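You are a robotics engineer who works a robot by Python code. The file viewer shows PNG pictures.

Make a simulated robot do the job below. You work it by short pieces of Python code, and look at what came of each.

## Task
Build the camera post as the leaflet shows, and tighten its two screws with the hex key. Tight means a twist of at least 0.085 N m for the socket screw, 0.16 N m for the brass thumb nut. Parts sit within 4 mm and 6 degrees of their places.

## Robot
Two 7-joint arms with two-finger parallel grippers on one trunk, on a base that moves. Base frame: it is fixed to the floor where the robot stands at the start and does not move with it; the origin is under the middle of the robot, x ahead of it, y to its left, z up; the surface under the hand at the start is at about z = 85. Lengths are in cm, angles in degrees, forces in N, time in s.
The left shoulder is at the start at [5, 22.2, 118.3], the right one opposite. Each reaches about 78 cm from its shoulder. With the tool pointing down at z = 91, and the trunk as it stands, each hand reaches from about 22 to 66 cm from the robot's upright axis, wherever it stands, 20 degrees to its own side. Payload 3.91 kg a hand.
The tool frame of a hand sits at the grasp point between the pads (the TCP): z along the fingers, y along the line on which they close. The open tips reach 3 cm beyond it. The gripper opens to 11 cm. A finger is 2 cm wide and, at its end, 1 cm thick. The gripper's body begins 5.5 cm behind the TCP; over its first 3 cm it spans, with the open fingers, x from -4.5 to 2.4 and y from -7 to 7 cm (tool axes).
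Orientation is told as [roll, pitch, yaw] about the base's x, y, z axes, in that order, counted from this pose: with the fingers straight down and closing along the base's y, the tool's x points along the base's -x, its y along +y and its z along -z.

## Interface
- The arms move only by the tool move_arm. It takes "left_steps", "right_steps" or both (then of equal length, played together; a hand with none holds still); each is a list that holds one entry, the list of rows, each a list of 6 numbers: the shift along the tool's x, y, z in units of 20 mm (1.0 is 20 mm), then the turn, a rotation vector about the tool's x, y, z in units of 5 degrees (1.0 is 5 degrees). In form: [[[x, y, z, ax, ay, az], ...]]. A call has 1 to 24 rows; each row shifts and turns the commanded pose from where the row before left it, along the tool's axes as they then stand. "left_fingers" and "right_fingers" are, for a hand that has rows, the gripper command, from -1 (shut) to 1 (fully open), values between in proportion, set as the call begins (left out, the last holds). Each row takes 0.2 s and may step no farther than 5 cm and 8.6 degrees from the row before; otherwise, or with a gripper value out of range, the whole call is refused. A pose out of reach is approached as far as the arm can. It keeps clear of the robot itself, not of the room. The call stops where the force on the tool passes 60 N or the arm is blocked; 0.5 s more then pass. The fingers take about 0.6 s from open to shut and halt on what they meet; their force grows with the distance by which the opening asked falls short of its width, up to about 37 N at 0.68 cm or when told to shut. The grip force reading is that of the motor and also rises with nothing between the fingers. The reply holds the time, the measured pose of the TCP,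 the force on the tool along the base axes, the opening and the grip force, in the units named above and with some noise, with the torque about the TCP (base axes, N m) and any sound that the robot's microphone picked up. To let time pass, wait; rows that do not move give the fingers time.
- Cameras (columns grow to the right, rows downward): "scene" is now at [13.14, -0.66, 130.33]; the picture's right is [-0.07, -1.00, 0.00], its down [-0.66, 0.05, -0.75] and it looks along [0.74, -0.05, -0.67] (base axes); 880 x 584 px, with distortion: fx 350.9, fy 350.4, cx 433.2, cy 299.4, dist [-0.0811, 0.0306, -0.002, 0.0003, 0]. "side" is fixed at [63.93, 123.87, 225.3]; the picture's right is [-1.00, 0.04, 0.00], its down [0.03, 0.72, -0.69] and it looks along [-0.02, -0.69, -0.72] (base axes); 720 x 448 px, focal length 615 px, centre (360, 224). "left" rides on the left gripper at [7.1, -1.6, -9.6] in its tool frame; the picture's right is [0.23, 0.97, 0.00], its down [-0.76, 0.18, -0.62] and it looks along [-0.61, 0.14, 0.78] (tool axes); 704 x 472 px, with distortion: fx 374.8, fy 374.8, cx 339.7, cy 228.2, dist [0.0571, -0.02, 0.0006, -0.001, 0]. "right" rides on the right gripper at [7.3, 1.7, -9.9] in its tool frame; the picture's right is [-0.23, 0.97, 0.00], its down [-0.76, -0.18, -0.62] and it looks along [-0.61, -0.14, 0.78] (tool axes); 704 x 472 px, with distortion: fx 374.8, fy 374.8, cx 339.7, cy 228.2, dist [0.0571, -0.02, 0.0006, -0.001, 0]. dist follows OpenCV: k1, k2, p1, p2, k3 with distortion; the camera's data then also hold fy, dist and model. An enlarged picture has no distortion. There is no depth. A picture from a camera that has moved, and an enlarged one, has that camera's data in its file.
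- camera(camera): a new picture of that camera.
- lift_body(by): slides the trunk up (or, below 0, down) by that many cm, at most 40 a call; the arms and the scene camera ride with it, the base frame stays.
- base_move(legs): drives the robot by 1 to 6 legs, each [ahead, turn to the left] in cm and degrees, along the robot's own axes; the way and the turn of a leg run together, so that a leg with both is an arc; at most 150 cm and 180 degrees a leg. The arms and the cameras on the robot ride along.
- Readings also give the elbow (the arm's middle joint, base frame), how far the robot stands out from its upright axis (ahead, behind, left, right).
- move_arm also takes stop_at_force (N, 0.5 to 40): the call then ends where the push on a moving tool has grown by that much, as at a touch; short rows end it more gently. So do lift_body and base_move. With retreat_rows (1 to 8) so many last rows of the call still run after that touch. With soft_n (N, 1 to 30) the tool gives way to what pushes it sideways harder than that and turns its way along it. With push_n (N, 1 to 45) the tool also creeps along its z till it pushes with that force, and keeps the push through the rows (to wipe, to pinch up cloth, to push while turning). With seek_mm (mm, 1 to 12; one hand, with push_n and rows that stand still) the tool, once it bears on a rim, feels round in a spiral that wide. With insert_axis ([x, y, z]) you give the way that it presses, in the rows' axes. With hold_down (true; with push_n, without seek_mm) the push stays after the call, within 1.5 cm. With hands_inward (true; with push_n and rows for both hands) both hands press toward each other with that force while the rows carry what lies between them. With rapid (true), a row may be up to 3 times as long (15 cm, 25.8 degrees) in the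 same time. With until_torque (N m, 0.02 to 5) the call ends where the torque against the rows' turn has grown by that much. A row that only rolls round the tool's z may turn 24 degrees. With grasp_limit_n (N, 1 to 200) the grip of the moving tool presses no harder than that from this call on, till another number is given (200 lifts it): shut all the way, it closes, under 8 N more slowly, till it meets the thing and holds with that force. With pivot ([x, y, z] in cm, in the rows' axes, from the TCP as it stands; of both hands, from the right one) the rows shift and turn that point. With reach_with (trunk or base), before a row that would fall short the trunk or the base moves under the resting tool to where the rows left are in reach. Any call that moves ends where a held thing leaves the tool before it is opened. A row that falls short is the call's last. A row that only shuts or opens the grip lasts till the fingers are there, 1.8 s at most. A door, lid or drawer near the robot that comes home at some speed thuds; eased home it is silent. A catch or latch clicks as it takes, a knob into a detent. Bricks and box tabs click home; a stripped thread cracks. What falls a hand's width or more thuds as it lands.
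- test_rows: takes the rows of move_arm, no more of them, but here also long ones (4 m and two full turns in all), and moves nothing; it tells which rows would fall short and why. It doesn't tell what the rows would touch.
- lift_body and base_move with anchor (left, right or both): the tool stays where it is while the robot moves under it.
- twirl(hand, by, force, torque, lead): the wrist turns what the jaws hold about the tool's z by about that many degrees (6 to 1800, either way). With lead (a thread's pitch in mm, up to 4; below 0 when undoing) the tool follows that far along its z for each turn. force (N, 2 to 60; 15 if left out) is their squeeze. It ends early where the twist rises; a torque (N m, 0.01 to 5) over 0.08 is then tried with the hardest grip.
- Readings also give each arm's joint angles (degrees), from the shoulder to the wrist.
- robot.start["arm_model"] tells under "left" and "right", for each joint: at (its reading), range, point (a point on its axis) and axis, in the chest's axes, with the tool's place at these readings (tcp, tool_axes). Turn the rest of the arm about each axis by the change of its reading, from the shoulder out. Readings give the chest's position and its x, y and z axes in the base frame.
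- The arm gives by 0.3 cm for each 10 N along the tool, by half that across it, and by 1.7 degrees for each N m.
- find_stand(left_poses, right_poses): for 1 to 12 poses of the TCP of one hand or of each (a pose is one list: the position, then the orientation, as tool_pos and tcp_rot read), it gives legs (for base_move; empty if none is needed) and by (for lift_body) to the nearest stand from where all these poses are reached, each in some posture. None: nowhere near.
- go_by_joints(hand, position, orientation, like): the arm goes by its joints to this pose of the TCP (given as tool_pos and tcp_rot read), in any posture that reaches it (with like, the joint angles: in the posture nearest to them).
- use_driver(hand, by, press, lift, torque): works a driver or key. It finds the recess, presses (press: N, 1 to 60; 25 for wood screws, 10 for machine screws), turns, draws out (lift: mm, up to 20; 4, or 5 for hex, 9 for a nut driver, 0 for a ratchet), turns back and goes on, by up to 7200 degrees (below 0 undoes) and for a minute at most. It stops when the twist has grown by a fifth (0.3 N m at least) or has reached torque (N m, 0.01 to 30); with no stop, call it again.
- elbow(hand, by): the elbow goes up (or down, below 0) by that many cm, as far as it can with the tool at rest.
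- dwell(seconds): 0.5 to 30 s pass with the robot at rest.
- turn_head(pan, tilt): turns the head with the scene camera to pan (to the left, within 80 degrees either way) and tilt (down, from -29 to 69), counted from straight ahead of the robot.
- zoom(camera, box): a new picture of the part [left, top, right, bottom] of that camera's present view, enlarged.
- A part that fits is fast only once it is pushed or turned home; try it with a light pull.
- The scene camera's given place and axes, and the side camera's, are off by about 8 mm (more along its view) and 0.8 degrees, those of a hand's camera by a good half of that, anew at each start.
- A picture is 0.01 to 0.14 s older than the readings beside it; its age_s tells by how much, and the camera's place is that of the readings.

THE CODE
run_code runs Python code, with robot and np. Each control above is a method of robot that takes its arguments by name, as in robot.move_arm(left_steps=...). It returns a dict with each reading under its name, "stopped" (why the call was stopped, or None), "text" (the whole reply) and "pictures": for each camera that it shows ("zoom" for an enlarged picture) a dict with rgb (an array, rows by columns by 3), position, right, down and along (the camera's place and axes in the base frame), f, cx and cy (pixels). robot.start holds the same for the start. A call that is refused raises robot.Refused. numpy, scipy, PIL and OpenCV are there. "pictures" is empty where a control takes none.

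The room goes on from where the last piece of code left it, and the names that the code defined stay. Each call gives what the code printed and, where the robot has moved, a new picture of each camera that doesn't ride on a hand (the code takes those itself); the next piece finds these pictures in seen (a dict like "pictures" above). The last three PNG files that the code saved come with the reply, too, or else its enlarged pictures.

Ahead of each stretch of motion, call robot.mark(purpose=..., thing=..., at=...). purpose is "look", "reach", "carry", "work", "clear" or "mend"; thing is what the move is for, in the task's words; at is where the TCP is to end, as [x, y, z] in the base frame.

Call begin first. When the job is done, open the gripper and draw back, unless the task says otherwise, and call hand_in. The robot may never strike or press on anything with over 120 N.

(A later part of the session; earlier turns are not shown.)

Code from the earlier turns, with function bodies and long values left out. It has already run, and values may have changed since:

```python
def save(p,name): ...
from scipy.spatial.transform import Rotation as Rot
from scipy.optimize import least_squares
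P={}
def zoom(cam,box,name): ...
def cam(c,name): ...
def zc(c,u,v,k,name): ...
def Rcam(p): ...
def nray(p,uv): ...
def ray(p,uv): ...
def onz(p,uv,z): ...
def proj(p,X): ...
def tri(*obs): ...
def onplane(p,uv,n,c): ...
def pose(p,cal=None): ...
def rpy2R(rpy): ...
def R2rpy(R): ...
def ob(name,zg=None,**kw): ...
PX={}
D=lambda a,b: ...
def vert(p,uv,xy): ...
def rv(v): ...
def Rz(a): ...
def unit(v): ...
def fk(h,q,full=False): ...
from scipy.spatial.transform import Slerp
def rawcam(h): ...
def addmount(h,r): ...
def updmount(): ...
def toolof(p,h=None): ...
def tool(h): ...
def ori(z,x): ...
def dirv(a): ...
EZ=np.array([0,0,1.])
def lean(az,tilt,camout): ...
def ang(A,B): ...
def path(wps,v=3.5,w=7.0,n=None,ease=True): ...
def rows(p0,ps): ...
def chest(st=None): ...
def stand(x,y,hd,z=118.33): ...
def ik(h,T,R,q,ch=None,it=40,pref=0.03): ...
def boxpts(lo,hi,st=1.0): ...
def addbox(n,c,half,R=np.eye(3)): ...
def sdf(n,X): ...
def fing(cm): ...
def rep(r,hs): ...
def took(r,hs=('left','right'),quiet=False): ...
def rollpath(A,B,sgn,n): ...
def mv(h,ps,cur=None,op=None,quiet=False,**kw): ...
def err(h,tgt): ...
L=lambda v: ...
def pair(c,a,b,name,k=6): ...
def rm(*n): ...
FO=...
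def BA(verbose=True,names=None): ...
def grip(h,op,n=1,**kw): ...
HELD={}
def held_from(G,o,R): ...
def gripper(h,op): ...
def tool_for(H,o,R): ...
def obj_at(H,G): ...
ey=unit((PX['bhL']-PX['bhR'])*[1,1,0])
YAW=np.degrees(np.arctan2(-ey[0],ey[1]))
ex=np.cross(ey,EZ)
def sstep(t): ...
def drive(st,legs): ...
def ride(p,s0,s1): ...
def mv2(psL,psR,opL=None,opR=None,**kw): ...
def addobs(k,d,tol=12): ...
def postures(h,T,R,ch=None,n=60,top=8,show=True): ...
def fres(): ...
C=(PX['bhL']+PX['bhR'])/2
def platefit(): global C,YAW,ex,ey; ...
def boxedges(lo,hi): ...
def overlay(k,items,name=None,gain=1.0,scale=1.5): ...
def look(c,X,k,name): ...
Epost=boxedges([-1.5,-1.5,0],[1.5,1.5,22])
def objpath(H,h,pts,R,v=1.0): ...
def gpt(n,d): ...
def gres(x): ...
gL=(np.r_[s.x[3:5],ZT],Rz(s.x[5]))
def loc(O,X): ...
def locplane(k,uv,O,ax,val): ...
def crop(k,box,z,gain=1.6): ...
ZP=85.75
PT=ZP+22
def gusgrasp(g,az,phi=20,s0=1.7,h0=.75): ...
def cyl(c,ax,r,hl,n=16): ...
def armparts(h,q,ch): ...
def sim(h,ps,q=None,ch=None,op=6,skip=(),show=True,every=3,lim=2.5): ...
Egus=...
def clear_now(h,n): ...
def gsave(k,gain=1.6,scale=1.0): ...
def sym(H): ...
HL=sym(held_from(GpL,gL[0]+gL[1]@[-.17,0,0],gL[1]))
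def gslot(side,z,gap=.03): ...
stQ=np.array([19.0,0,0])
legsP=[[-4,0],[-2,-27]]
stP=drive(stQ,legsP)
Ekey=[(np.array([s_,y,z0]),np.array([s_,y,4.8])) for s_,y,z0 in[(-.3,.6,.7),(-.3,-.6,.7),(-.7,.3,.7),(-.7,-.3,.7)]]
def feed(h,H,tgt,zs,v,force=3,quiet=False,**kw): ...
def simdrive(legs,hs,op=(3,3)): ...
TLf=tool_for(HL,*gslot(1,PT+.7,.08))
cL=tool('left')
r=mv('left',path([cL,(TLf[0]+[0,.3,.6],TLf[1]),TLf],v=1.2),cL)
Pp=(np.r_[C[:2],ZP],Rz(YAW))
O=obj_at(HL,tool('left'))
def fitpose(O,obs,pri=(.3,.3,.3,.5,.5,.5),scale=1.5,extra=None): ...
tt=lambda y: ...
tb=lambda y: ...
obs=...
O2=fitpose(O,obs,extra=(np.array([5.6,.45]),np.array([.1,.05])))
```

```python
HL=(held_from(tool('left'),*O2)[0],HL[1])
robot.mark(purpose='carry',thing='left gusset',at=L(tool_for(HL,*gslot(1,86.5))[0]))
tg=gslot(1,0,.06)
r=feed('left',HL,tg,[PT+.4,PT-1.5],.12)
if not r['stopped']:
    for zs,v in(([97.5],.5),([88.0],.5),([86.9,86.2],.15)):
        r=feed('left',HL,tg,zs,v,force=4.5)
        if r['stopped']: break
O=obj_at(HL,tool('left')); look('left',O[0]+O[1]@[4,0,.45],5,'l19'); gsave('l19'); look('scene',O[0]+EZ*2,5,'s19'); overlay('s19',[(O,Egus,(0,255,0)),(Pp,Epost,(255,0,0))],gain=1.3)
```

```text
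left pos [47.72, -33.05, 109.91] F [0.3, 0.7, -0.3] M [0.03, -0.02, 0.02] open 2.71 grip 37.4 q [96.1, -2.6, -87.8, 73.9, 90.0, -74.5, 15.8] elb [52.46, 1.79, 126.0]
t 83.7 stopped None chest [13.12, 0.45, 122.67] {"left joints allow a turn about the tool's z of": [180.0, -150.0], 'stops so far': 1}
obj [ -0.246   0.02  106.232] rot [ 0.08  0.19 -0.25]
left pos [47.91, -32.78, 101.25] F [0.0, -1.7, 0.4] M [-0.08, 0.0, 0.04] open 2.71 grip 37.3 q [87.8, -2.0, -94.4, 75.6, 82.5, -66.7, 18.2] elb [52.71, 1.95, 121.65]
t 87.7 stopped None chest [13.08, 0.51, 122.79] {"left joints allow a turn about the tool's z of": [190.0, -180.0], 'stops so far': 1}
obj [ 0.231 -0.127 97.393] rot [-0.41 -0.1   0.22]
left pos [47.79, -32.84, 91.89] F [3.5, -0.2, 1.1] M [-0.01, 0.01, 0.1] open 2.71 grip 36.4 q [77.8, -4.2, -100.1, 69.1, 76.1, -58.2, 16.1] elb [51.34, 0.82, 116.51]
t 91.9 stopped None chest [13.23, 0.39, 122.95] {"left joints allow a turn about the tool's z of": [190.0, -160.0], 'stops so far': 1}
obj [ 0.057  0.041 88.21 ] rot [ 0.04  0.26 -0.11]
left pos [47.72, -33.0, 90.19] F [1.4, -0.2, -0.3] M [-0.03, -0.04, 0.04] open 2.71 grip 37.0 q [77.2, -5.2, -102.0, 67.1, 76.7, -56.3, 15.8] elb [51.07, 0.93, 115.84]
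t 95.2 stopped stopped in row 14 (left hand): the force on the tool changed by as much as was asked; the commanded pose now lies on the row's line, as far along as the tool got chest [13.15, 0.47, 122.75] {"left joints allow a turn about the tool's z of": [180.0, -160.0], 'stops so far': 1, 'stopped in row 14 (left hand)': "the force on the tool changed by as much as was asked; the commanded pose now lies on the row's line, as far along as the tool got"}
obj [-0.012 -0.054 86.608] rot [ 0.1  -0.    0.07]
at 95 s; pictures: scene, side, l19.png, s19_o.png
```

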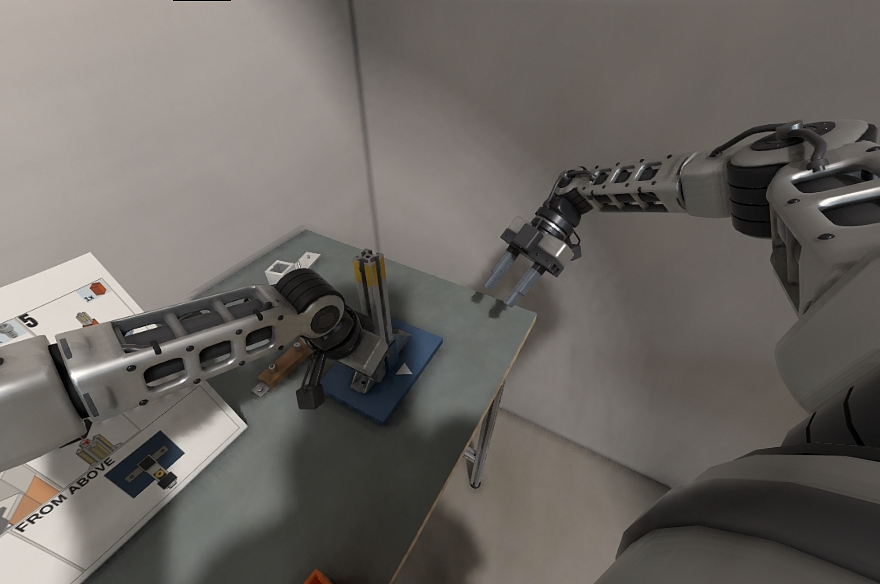

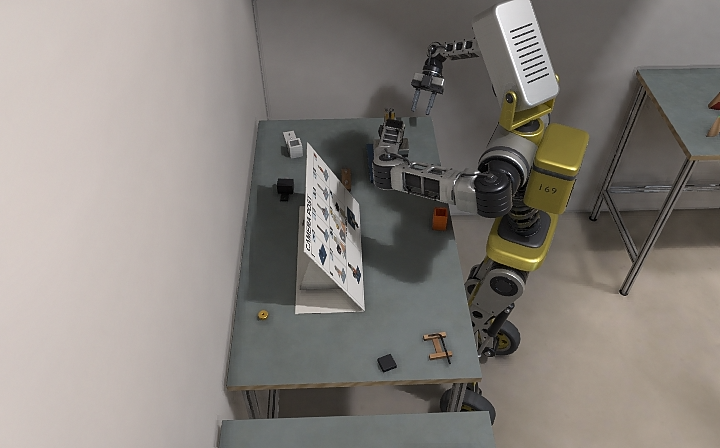

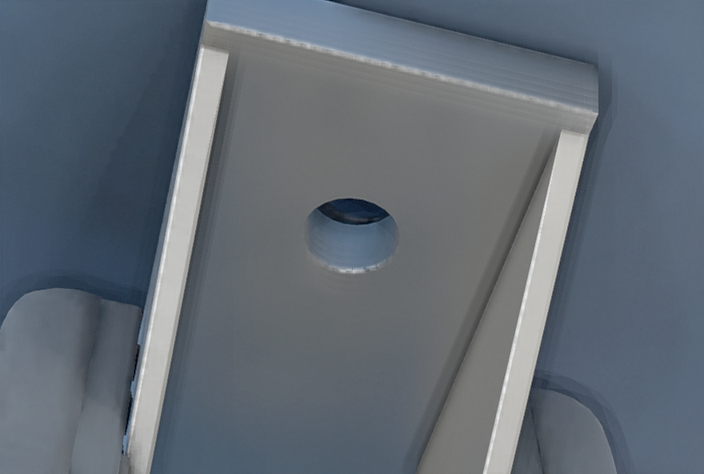

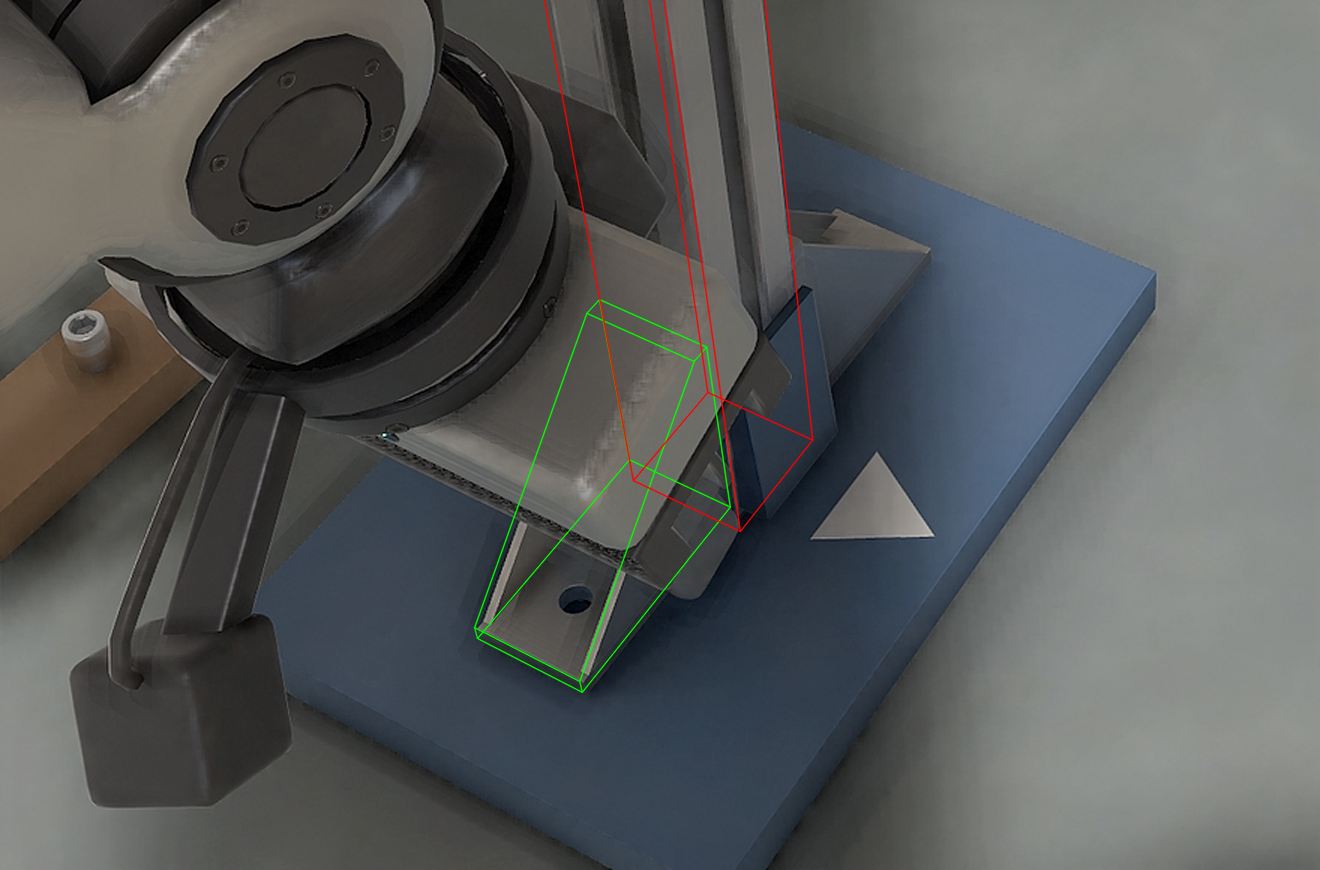

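```python
HELD['left']=None
o,R=gslot(1,86.5,0); addbox('gusL',o+R@[1.2,0,2.75],[1.2,1.4,2.75],R); addbox('gusLb',o+R@[3.9,0,1.3],[1.7,1.4,1.3],R)
print('wall',locplane('s9_gL',(601,300),gL,1,-1.4),locplane('s9_gL',(324,267),gL,1,-1.4), PX['scrL'],PX['scrR'])
Rv=lean(180+YAW,0,True); SL=(PX['scrL']+EZ*(3-.5),Rv)
cL=tool('left'); aL=(SL[0]+EZ*2.5,Rv)
psL=path([cL,(cL[0]-cL[1][:,2]*6,cL[1]),(np.array([55,-27,97.]),lean(140,8,True)),aL],v=3); q=sim('left',psL+[SL],op=4.2)
Hs=held_from(SL,PX['scrL']-EZ*1.8,np.eye(3)); print(Hs)
def scrpose(side,z,al=11,ds=0,dx=0): return np.r_[C[:2]+side*ey[:2]*(5.5+ds)+ex[:2]*dx,z],rv(-side*ex*np.radians(al))
Tp=tool_for(Hs,*scrpose(1,86.5))
q=sim('left',path([SL,(SL[0]+EZ*4,Rv),(Tp[0]+[0,.5,4],Tp[1]),Tp]),q,op=1,skip=['gusLb'])
print(robot.test_rows(left_steps=[rows(cL,psL+[SL,(Tp[0]+[0,.5,4],Tp[1]),Tp])])['text'])
```

```text
wall [ 5.306 -1.4    0.6  ] [ 0.426 -1.4    5.381] [ 62.245 -26.267  87.622] [ 62.259 -31.859  87.623]
0 [ 47.7 -32.5  92. ] [  79.   -3. -101.   71.   77.  -58.   17.] elb [ 52.   2. 117.] err 0.00
3 [ 48.2 -30.   96.3] [ 85.   1. -99.  80.  78. -64.  31.] elb [ 53.   3. 120.] err 0.00
6 [ 51.4 -28.   96.9] [ 86.   2. -99.  77.  80. -71.  46.] elb [ 54.   4. 120.] err 0.00
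9 [ 55.2 -27.   97. ] [ 86.   1. -98.  68.  83. -76.  57.] elb [ 53.   3. 120.] err 0.00
12 [ 58.6 -26.5  95.6] [ 84.  -1. -98.  56.  86. -78.  66.] elb [ 53.   2. 119.] err 0.00
15 [ 61.8 -26.3  93. ] [ 80.  -7. -97.  37.  88. -79.  71.] elb [ 51.  -0. 118.] err 0.00
17 [ 62.2 -26.3  90.1] [ 77. -11. -97.  27.  88. -77.  68.] elb [ 49.  -1. 116.] err 0.00
close: {('block', 'post'): (1.4, 0), ('fing', 'plate'): (2.33, 0), ('fing', 'upr'): (1.55, 0), ('fing', 'post'): (1.68, 0), ('fing', 'gusL'): (0.68, 0), ('fing', 'gusLb'): (0.68, 0), ('fing', 'wood'): (-0.48, 17), ('fing', 'table'): (2.12, 17)} joint margin (12, 2, 17)
(array([0. , 0. , 4.3]), array([[-0.999, -0.033,  0.   ],
       [-0.033,  0.999,  0.   ],
       [ 0.   ,  0.   , -1.   ]]))
0 [ 62.2 -26.3  92.1] [ 79.  -9. -96.  32.  88. -78.  70.] elb [ 50.  -1. 117.] err 0.00
3 [ 56.2 -27.8  94.6] [ 82.  -2. -96.  57.  86. -76.  88.] elb [ 52.   2. 118.] err 0.00
6 [ 47.7 -30.8  94.5] [ 81.  -5. -97.  70.  81. -70. 105.] elb [ 52.   1. 118.] err 0.00
8 [ 47.7 -31.2  90.7] [ 77.  -6. -99.  65.  79. -67. 103.] elb [ 51.   0. 116.] err 0.00
close: {('fing', 'wood'): (1.5, 0), ('body', 'post'): (0.5, 8), ('fing', 'gusL'): (0.38, 8), ('fing', 'plate'): (0.99, 8), ('fing', 'table'): (2.49, 8)} joint margin (14, 2, 0)
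every row is in reach
at 95 s; pictures: scene, side
```

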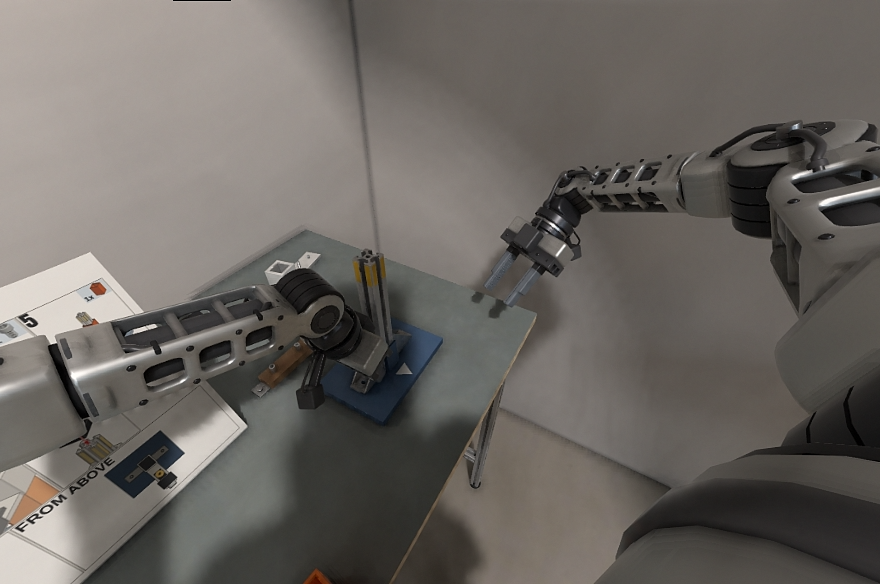

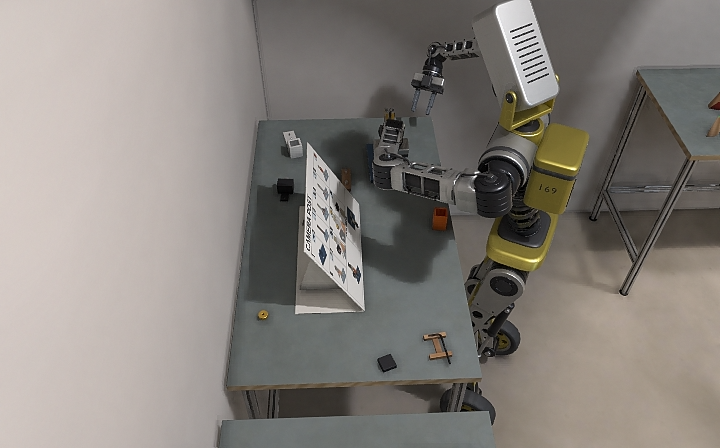

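```python
robot.mark(purpose='clear',thing='left gusset',at=L(cL[0]-cL[1][:,2]*6))
r=grip('left',4.2); cL=tool('left'); aL=(SL[0]+EZ*1.6,Rv)
psL=path([cL,(cL[0]-cL[1][:,2]*6,cL[1]),(np.array([55,-27,96.]),lean(140,8,True)),(SL[0]+[-.4,0,3.4],Rv),aL],v=3)
r=mv('left',psL[:4],cL,quiet=True)
robot.mark(purpose='reach',thing='left screw',at=L(SL[0]))
r=mv('left',psL[4:],psL[3],op=2.2); print(err('left',aL))
def circ(r,z,n=24): 
    a=np.linspace(0,2*np.pi,n+1); p=np.c_[r*np.cos(a),r*np.sin(a),np.full(n+1,z)]; return list(zip(p[:-1],p[1:]))
Escr=circ(.5,1.8)+circ(.5,1.2)
look('left',PX['scrL'],6,'l20'); overlay('l20',[((PX['scrL']-EZ*1.8,np.eye(3)),Escr,(0,255,0))],gain=1.3)
look('scene',gslot(1,86.5)[0]+[0,3,1],6,'s20'); overlay('s20',[(gslot(1,86.5,0),Egus,(0,255,0)),((PX['bhL'],np.eye(3)),circ(.3,0),(255,0,0))],gain=1.3)
```

```text
left pos [47.51, -32.96, 90.24] F [0.6, -0.3, 0.4] M [-0.03, 0.01, -0.02] open 4.23 grip 0.1 q [77.2, -5.1, -102.1, 67.5, 76.6, -56.3, 16.1] elb [51.07, 0.93, 115.84]
t 95.8 stopped None chest [13.15, 0.46, 122.76] {'left_mean force': [0.67, 0.14, -0.09], 'right_mean force': [0.31, -0.02, 0.06], "left joints allow a turn about the tool's z of": [180.0, -160.0], 'stops so far': 1}
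left pos [62.4, -26.35, 91.7] F [0.4, 0.1, 0.2] M [0.01, 0.0, 0.02] open 2.23 grip 0.0 q [78.3, -9.6, -94.6, 30.5, 86.1, -78.7, 69.6] elb [49.63, -1.06, 116.62]
t 100.3 stopped None chest [13.07, 0.53, 122.39] {"left joints allow a turn about the tool's z of": [240.0, -100.0], 'stops so far': 1}
(array([ 0.22, -0.16, -0.08]), array([-0.07, -0.2 , -0.11]))
at 100 s; pictures: scene, side, l20_o.png, s20_o.png
```

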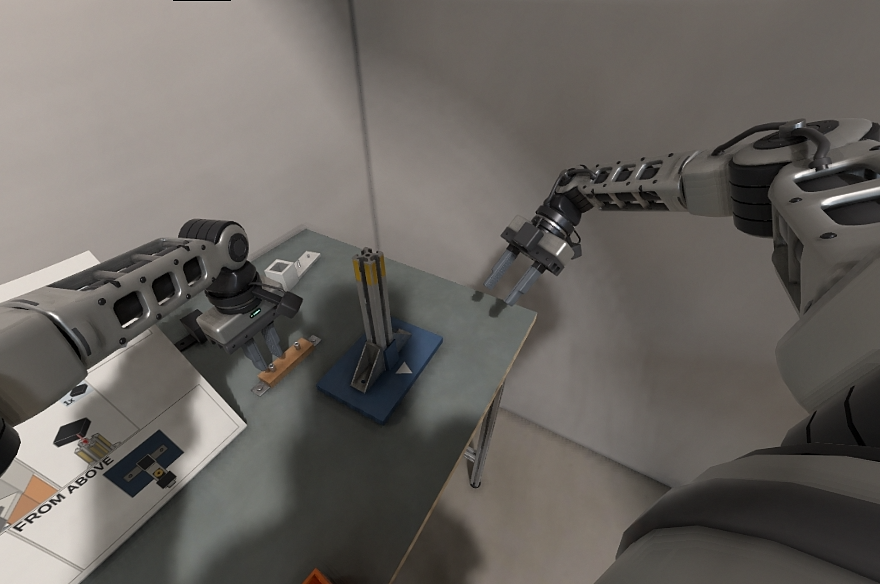

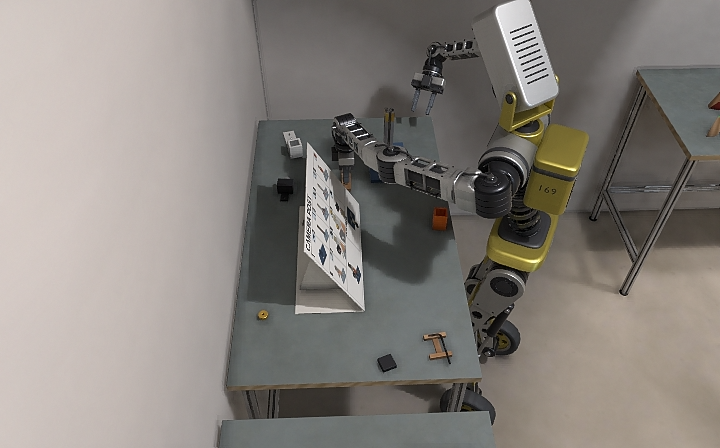

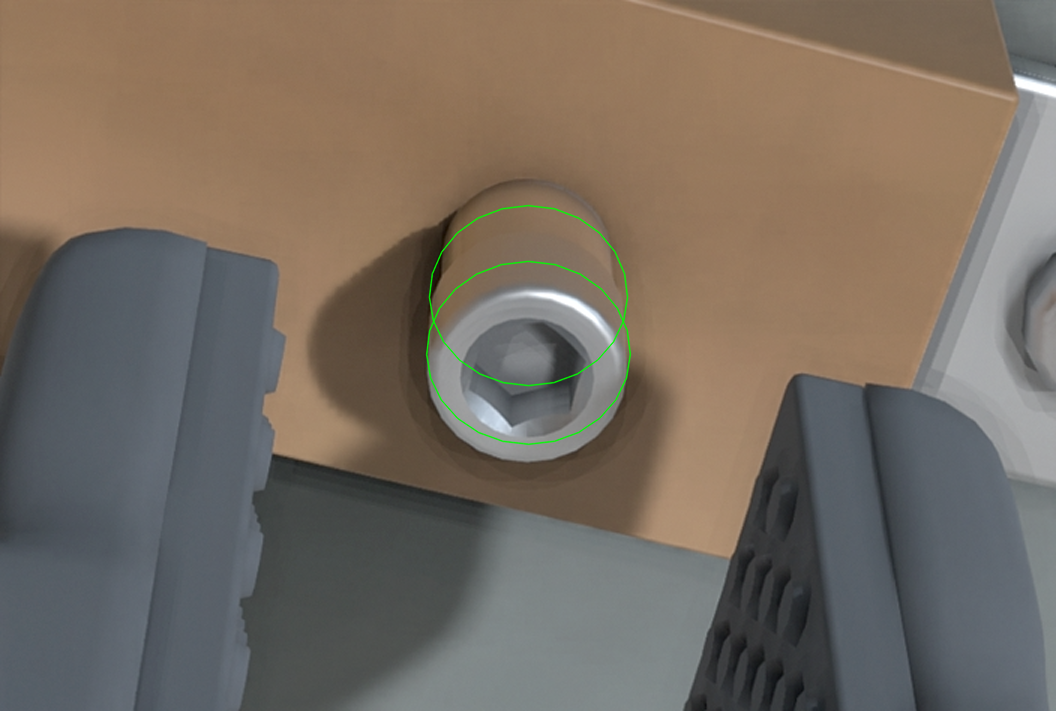

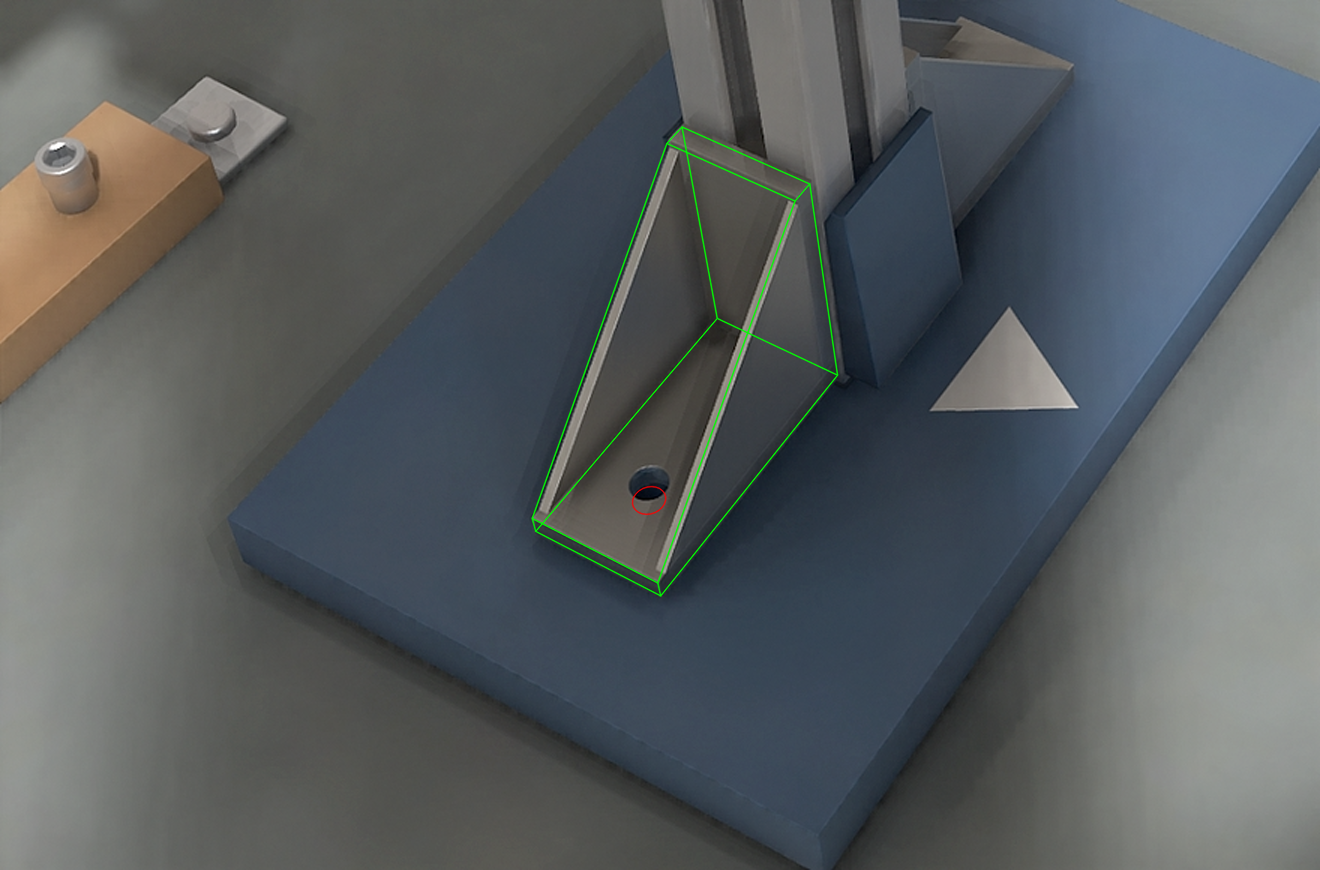

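```python
u15=lambda uv:tuple((np.array(uv)+.5)/1.5-.5)
addobs('l20',dict(scrL=u15((527,377)),wFL=u15((1016,99))),tol=25)
addobs('s20',dict(btip=u15((1079,407)),btL=u15((930,411)),btR=u15((1010,307)),bBL=u15((229,518)),bFL=u15((820,830)),scrR=u15((59,155)),wBR=u15((106,101)),wFR=u15((209,155))),tol=8)
FO+= [('l20',u15((279,262)),1,-1,2.36),('l20',u15((795,374)),1,1,2.36)]
G=BA(); fres(); platefit(); print(PX['scrL'],PX['scrR'],onz(P['l20'],u15((527,377)),PX['scrL'][2]))
```

```text
l20 scrL [  0.7 -15.3]; l20 wFL [  6.4 -13.7]; 
s20 btip [-1.1  0.1]; s20 btL [-0.6 -0.9]; s20 btR [-1.1 -0.7]; s20 bBL [-1.1 -0.5]; s20 bFL [-2.7  4.7]; s20 scrR [0.2 0.6]; s20 wBR [-0.8 -0.3]; s20 wFR [-0.3  1.5]; 
scene [ 0.488  0.517  0.264 -0.034  0.704  1.087] +- [0.044 0.039 0.03  0.037 0.046 0.031]
side [-0.277  0.136  0.178  0.276 -0.156 -0.293] +- [0.068 0.069 0.055 0.226 0.225 0.212]
left [-0.577  0.385  0.085  0.143  0.101 -1.581] +- [0.059 0.037 0.036 0.021 0.027 0.03 ]
right [-0.064 -0.172 -0.298 -0.077 -0.112 -0.713] +- [0.045 0.046 0.036 0.026 0.03  0.037]
{'ctop': 89.972, 'gtop': 90.558, 'mtop': 88.541, 'plate': 86.524, 'ptop': 87.947, 'rest': 86.095, 'scr': 87.643, 'shelf': 85.758, 'slv': 90.976, 'table': 85.053, 'wood': 86.358}
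rms 0.9235128653464073 [(3.5, 'bFL', 's20'), (2.6, 'bFLb', 'r_base'), (2.4, 'vBL', 'd_post'), (2.2, 'bBL', 'r2_scr'), (2.0, 'gL_u1', 'd_gusL'), (2.0, 't4', 'l_post'), (1.9, 'bFLb', 'r3_base'), (1.9, 'wFR', 'r_scr')] view err 0.046
l1_fa [0.03 0.01]; l1_fb [0.01 0.1 ]; l1_fb [-0.01  0.08]; r1_fa [ 0.05 -0.05]; r1_fa [ 0.06 -0.04]; r1_fb [0.02 0.07]; r1_fb [0.01 0.06]; l0 [ 0.03 -0.03]; l0 [-0.05 -0.04]; l0 [0.01 0.13]; l0 [0.01 0.09]; r3_slv [0.02 0.03]; l20 [0.01 0.03]; l20 [-0.    0.08]; 
[ 47.895 -37.509  86.5  ] 1.9385373076477102 [-0.01  0.01 -0.02 -0.03  0.02 -0.02  0.02  0.03 -0.01  0.01 -0.01  0.  ]
[ 62.273 -26.269  87.644] [ 62.282 -31.875  87.642] [ 62.334 -26.253  87.644]
at 100 s; pictures: none, as the robot has not moved
```

```python
SL=(np.array([62.32,-26.25,87.63+2.5]),Rv); cL=tool('left')
r=mv('left',path([cL,(SL[0]+EZ*.8,Rv),SL],v=.4,ease=False),cL); print(err('left',SL))
def intool(k,uv,z=None,ax=2):
    T,R=toolof(P[k]); o,d=ray(P[k],uv); o=R.T@(o-T); d=R.T@d; return o+d*(z-o[ax])/d[ax]
Tl=tool('left'); look('left',Tl[0]+Tl[1]@[0,0,3],6,'l21'); 
overlay('l21',[((Tl[0]+Tl[1]@[0,0,4.3],Tl[1]@np.diag([1,-1,-1])),Escr,(0,255,0))],gain=1.3)
```

```text
left pos [62.36, -26.27, 90.25] F [0.1, 0.5, 0.9] M [0.0, 0.01, 0.0] open 2.23 grip 0.0 q [76.6, -11.2, -94.6, 27.1, 85.5, -77.8, 67.9] elb [49.33, -1.66, 115.64]
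t 101.5 stopped None chest [13.06, 0.53, 122.39] {"left joints allow a turn about the tool's z of": [240.0, -100.0], 'stops so far': 1}
(array([-0.06, -0.04, -0.01]), array([ 0.42,  0.01, -0.18]))
at 102 s; pictures: scene, side, l21_o.png
```

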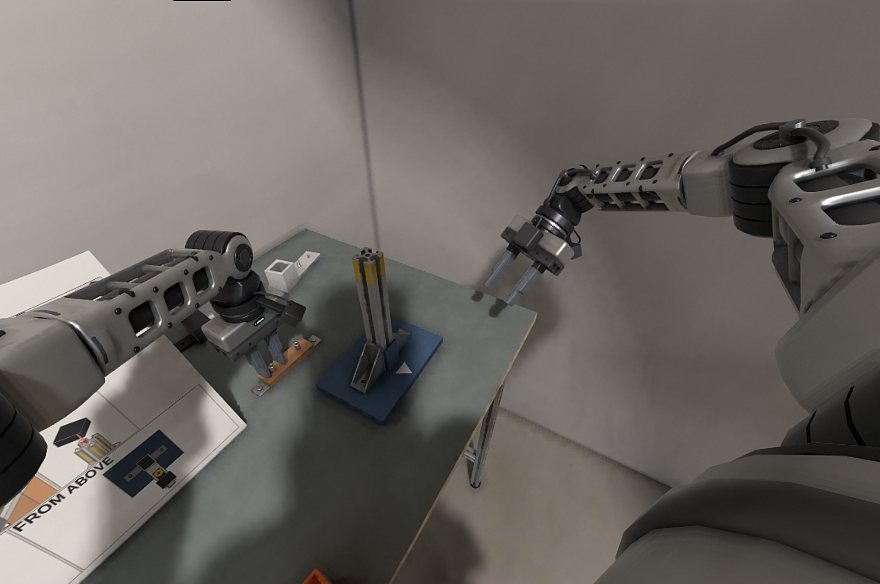

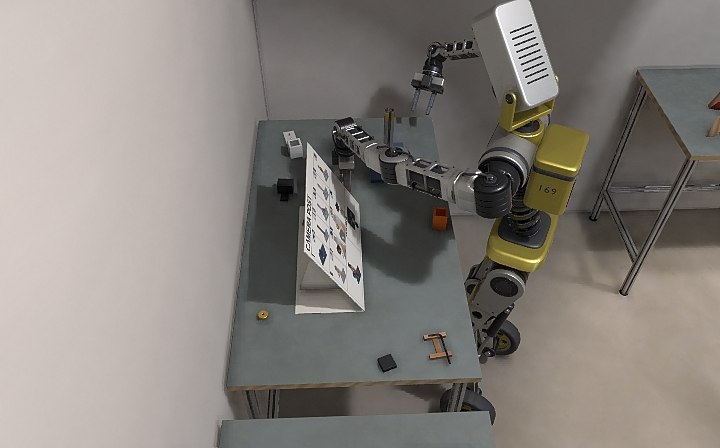

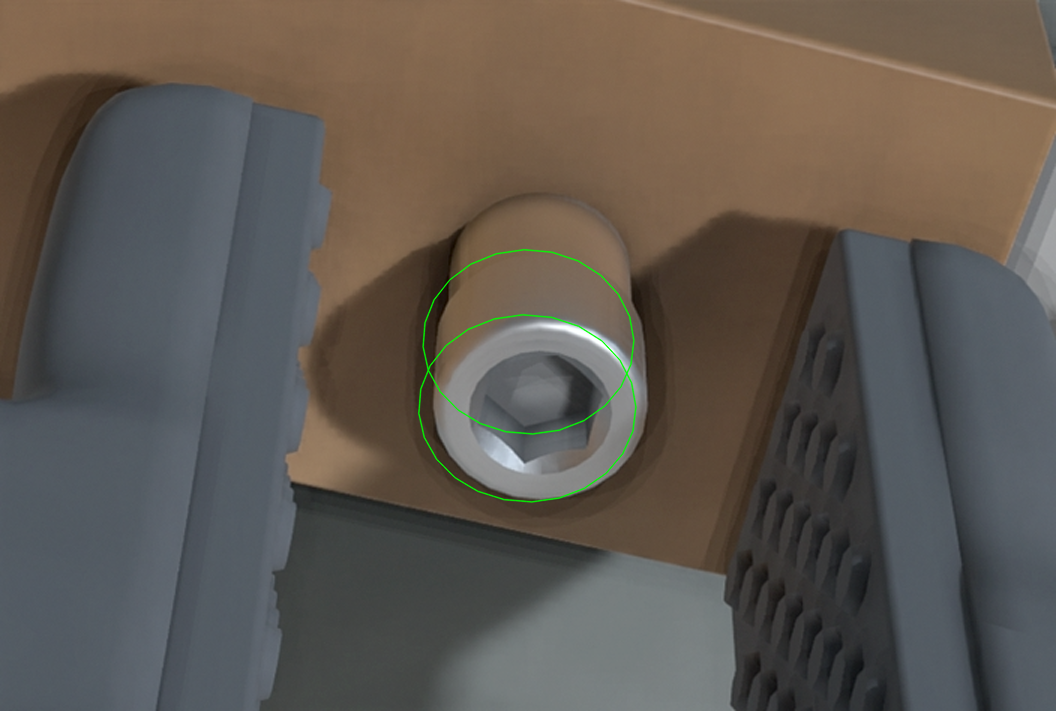

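```python
r=grip('left',0,1,grasp_limit_n=18)
Gs=tool('left'); Hs=(np.array([0,0,4.3]),np.diag([-1.,1,-1])@Rz(-YAW))
robot.mark(purpose='carry',thing='left screw',at=L(Tp[0]))
r=mv('left',[(Gs[0]+EZ*z,Gs[1]) for z in(.3,.7,1.2,1.8,2.6,3.5)],Gs)
Tl=tool('left'); look('left',Tl[0]+Tl[1]@[0,0,3],6,'l22'); look('scene',Tl[0]+Tl[1]@[0,0,3],6,'s22')
for k in('l22','s22'): overlay(k,[(obj_at(Hs,Tl),Escr+circ(.3,0),(0,255,0))],gain=1.3)
```

```text
left pos [62.4, -26.24, 90.23] F [0.1, -0.1, 0.0] M [0.01, 0.0, 0.0] open 0.84 grip 22.1 q [76.5, -11.1, -94.4, 26.9, 85.7, -77.8, 67.6] elb [49.16, -1.47, 115.55]
t 102.5 stopped None chest [13.07, 0.53, 122.39] {'left_mean force': [-0.24, -0.02, -0.08], 'right_mean force': [-0.04, -0.05, 0.16], "left joints allow a turn about the tool's z of": [240.0, -100.0], 'stops so far': 1}
left pos [62.34, -26.17, 93.7] F [0.0, 0.6, 0.7] M [0.0, -0.02, 0.0] open 0.84 grip 22.3 q [80.6, -8.2, -95.3, 33.6, 88.3, -80.4, 70.9] elb [50.81, -0.21, 117.97]
t 104.1 stopped None chest [13.09, 0.54, 122.72] {"left joints allow a turn about the tool's z of": [240.0, -100.0], 'stops so far': 1}
at 104 s; pictures: scene, side, l22_o.png, s22_o.png
```

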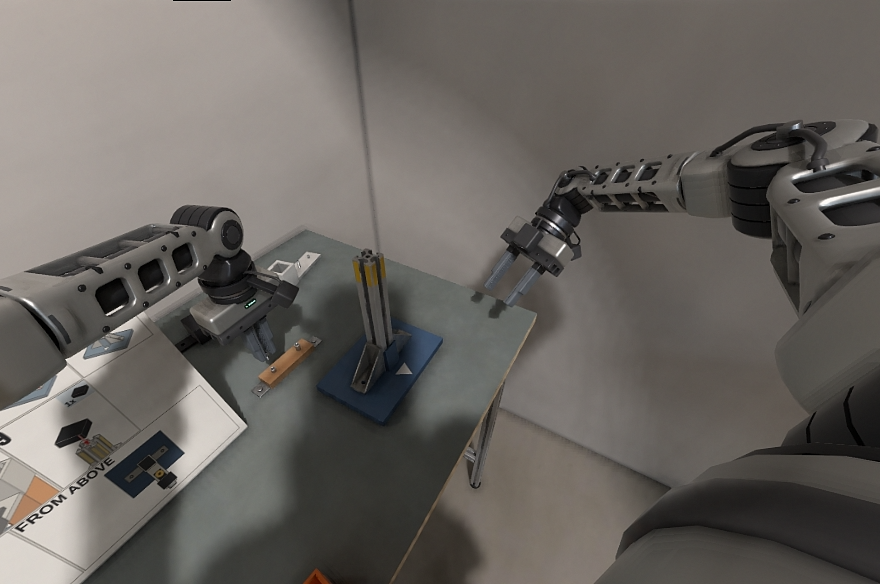

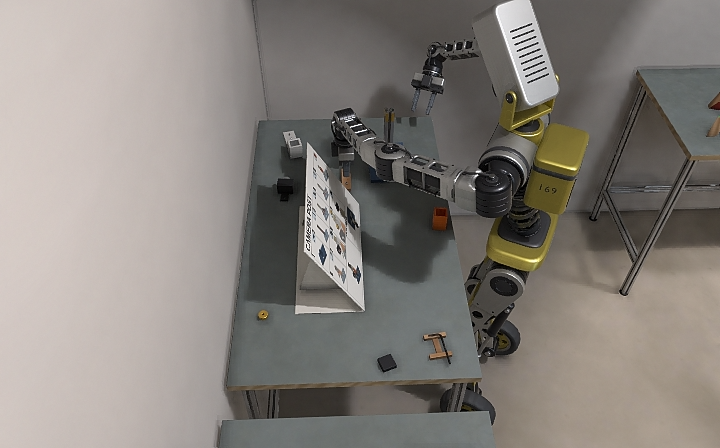

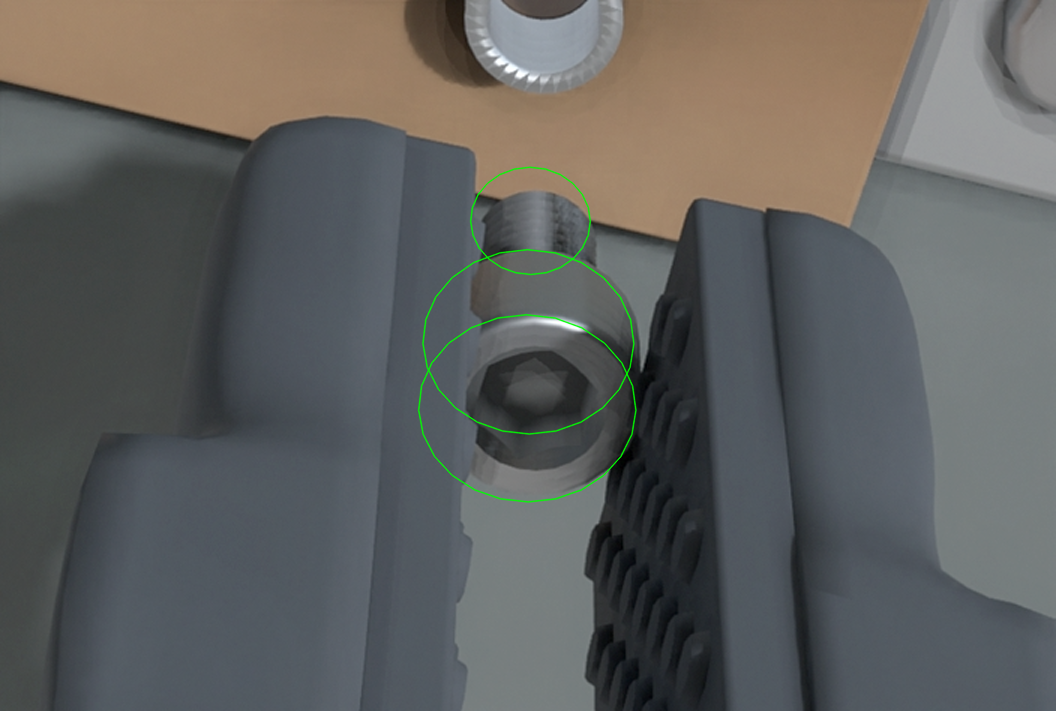

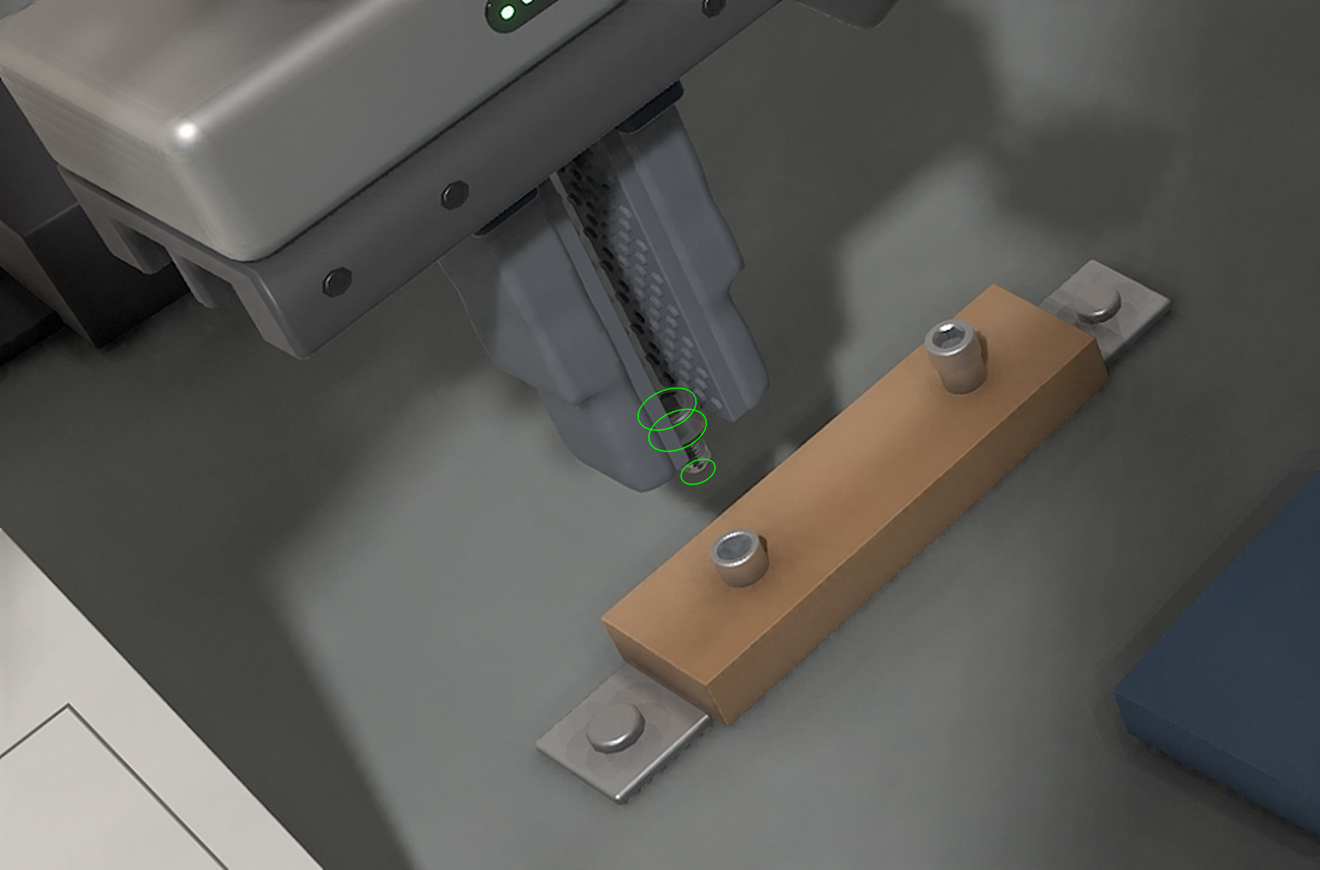

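```python
Hs=(np.array([0,0.04,4.1]),Hs[1]); Escr=circ(.5,1.6)+circ(.5,1.0)+circ(.3,0.03)
def scrline(side,hh,al=11,ds=0,dx=0): return scrpose(side,86.5+hh,al,ds+(hh-.2)*np.tan(np.radians(al)),dx)
cL=tool('left'); T1=tool_for(Hs,*scrline(1,2.2))
psL=path([cL,(T1[0]+[3,1.2,2],Slerp([0,1],Rot.from_matrix([cL[1],T1[1]]))(.85).as_matrix()),(T1[0]+[0,.2,1],T1[1]),T1],v=2.5)
sim('left',psL,op=1,skip=['gusLb'],show=False)
r=mv('left',psL,cL); print(err('left',T1))
def holeitems(side): 
    o,R=gslot(side,86.5,0); return [((o+R@[4,0,0],R),circ(.375,.45),(255,0,0))]
Tl=tool('left'); O=obj_at(Hs,Tl); look('left',O[0]-EZ*.5,5,'l23'); look('scene',O[0],6,'s23')
for k in('l23','s23'): overlay(k,[(O,Escr,(0,255,0))]+holeitems(1),gain=1.5)
```

```text
close: {('body', 'post'): (0.78, 8), ('fing', 'gusL'): (0.66, 8)} joint margin (16, 2, 0)
left pos [47.82, -30.84, 92.86] F [0.0, 0.5, -0.5] M [0.01, 0.01, 0.01] open 0.84 grip 21.8 q [78.3, -4.7, -97.3, 68.3, 78.8, -69.2, 103.9] elb [51.24, 1.04, 116.96]
t 106.3 stopped None chest [13.09, 0.55, 123.02] {"left joints allow a turn about the tool's z of": [270.0, -70.0], 'stops so far': 1}
(array([ 0.22,  0.  , -0.01]), array([-0.15,  0.04, -0.03]))
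at 106 s; pictures: scene, side, l23_o.png, s23_o.png
```

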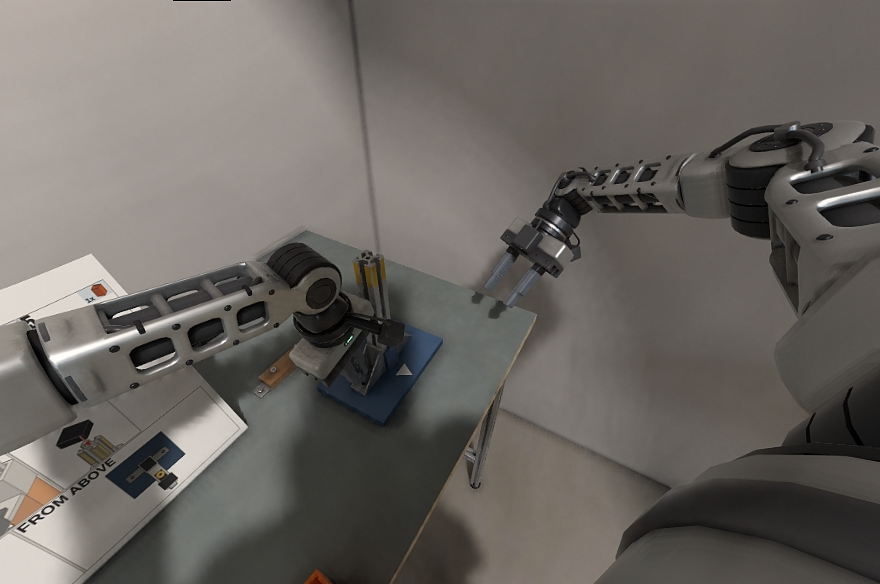

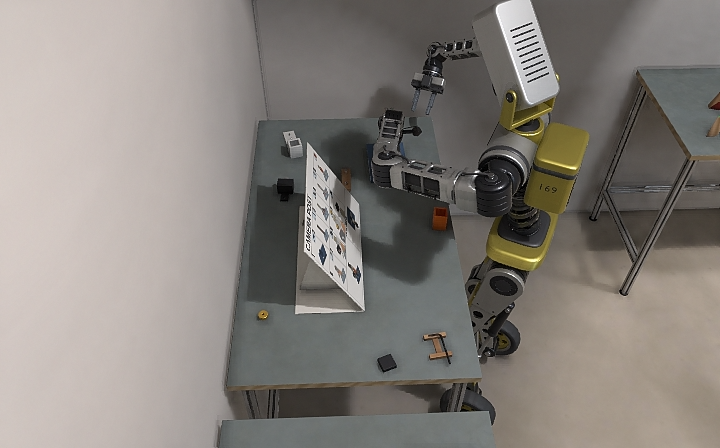

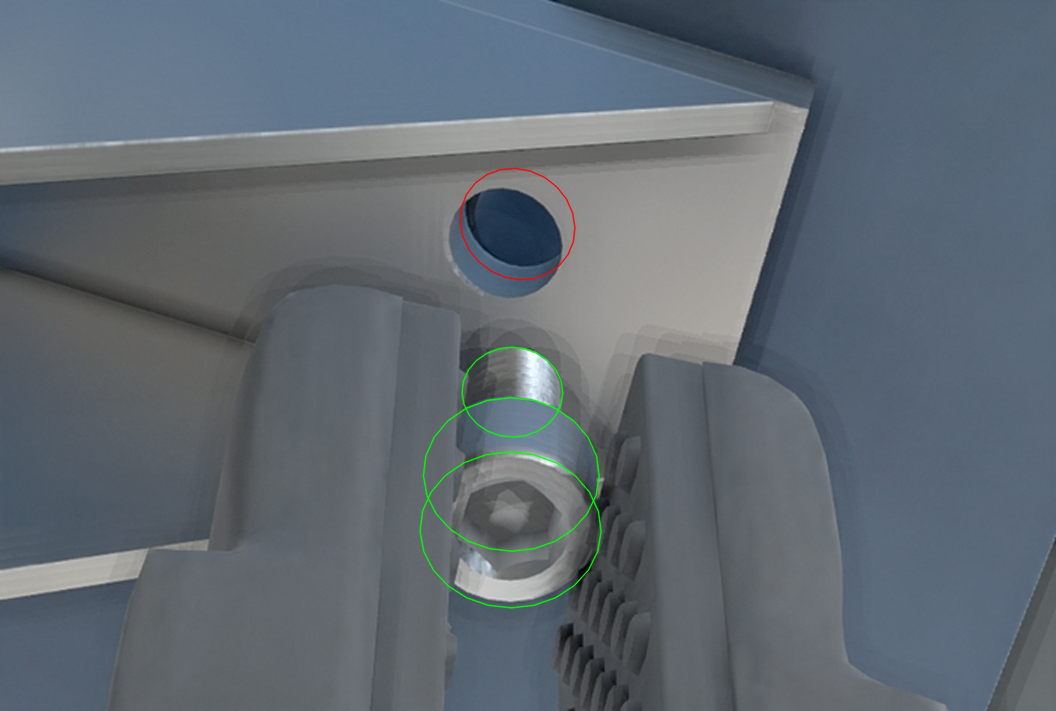

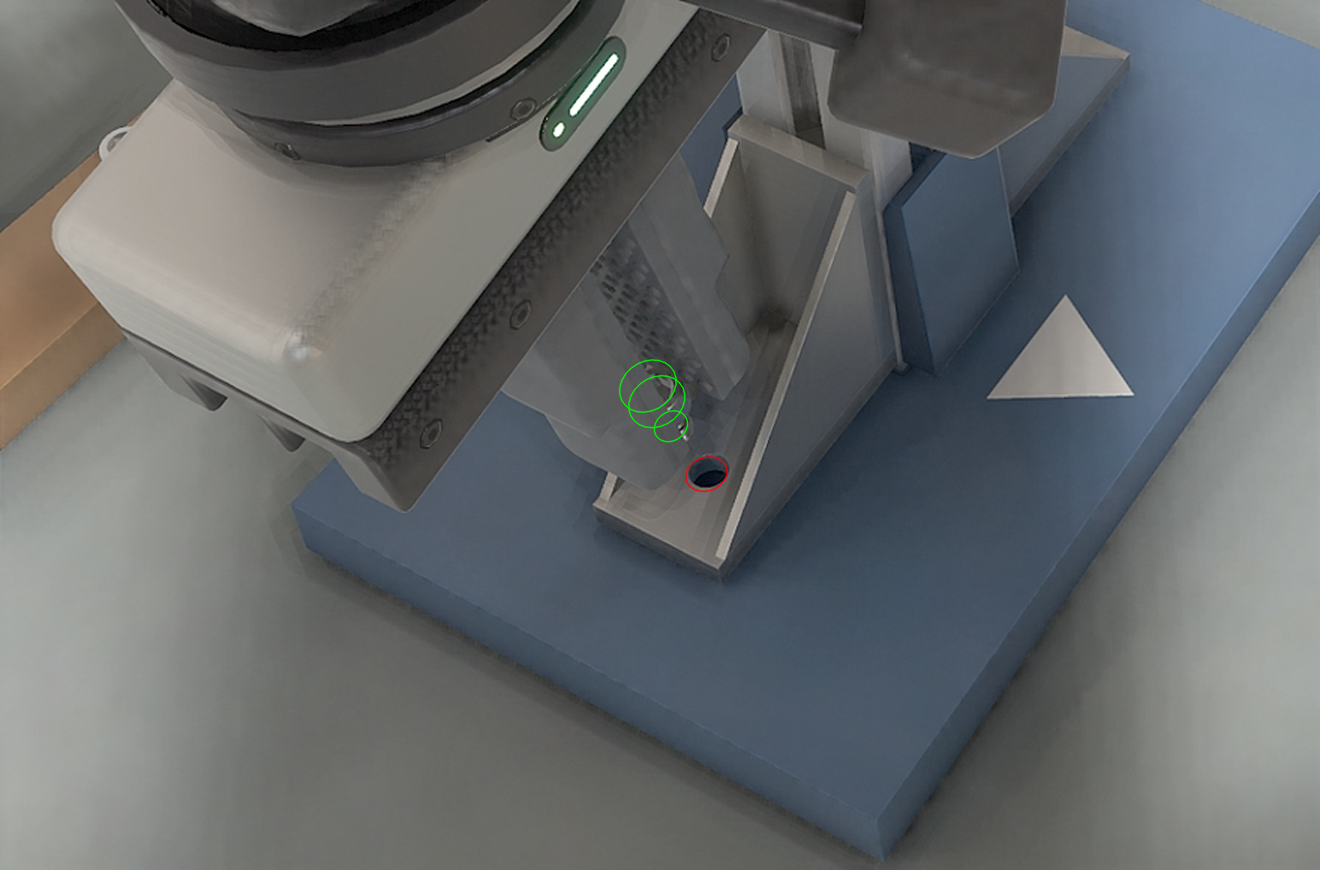

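```python
def goobj(h,H,poses,v,force=None,quiet=False,**kw):
    cur=tool(h); w=[cur]+[tool_for(H,*p) for p in poses]
    if force: kw['stop_at_force']=force
    r=mv(h,path(w,v=v,w=1,ease=False),cur,quiet=quiet,**kw); O=obj_at(H,tool(h)); print('obj-target',(O[0]-poses[-1][0]).round(2),'z',O[0][2].round(2)); return r,O
off=dict(ds=-.04,dx=.05)
r,O=goobj('left',Hs,[scrline(1,1.8,**off),scrline(1,.8,**off)],.2,3)
look('left',O[0],6,'l24'); look('scene',O[0],6,'s24')
for k in('l24','s24'): overlay(k,[(O,Escr,(0,255,0))]+holeitems(1),gain=1.5)
```

```text
left pos [47.54, -31.03, 91.36] F [0.4, 0.6, -1.0] M [-0.02, 0.01, 0.01] open 0.84 grip 22.2 q [76.9, -6.1, -98.0, 66.2, 77.7, -68.4, 103.6] elb [50.81, 0.44, 115.94]
t 108.2 stopped None chest [13.08, 0.54, 123.02] {"left joints allow a turn about the tool's z of": [270.0, -70.0], 'stops so far': 1}
obj-target [-0.17 -0.05  0.03] z 87.33
at 108 s; pictures: scene, side, l24_o.png, s24_o.png
```

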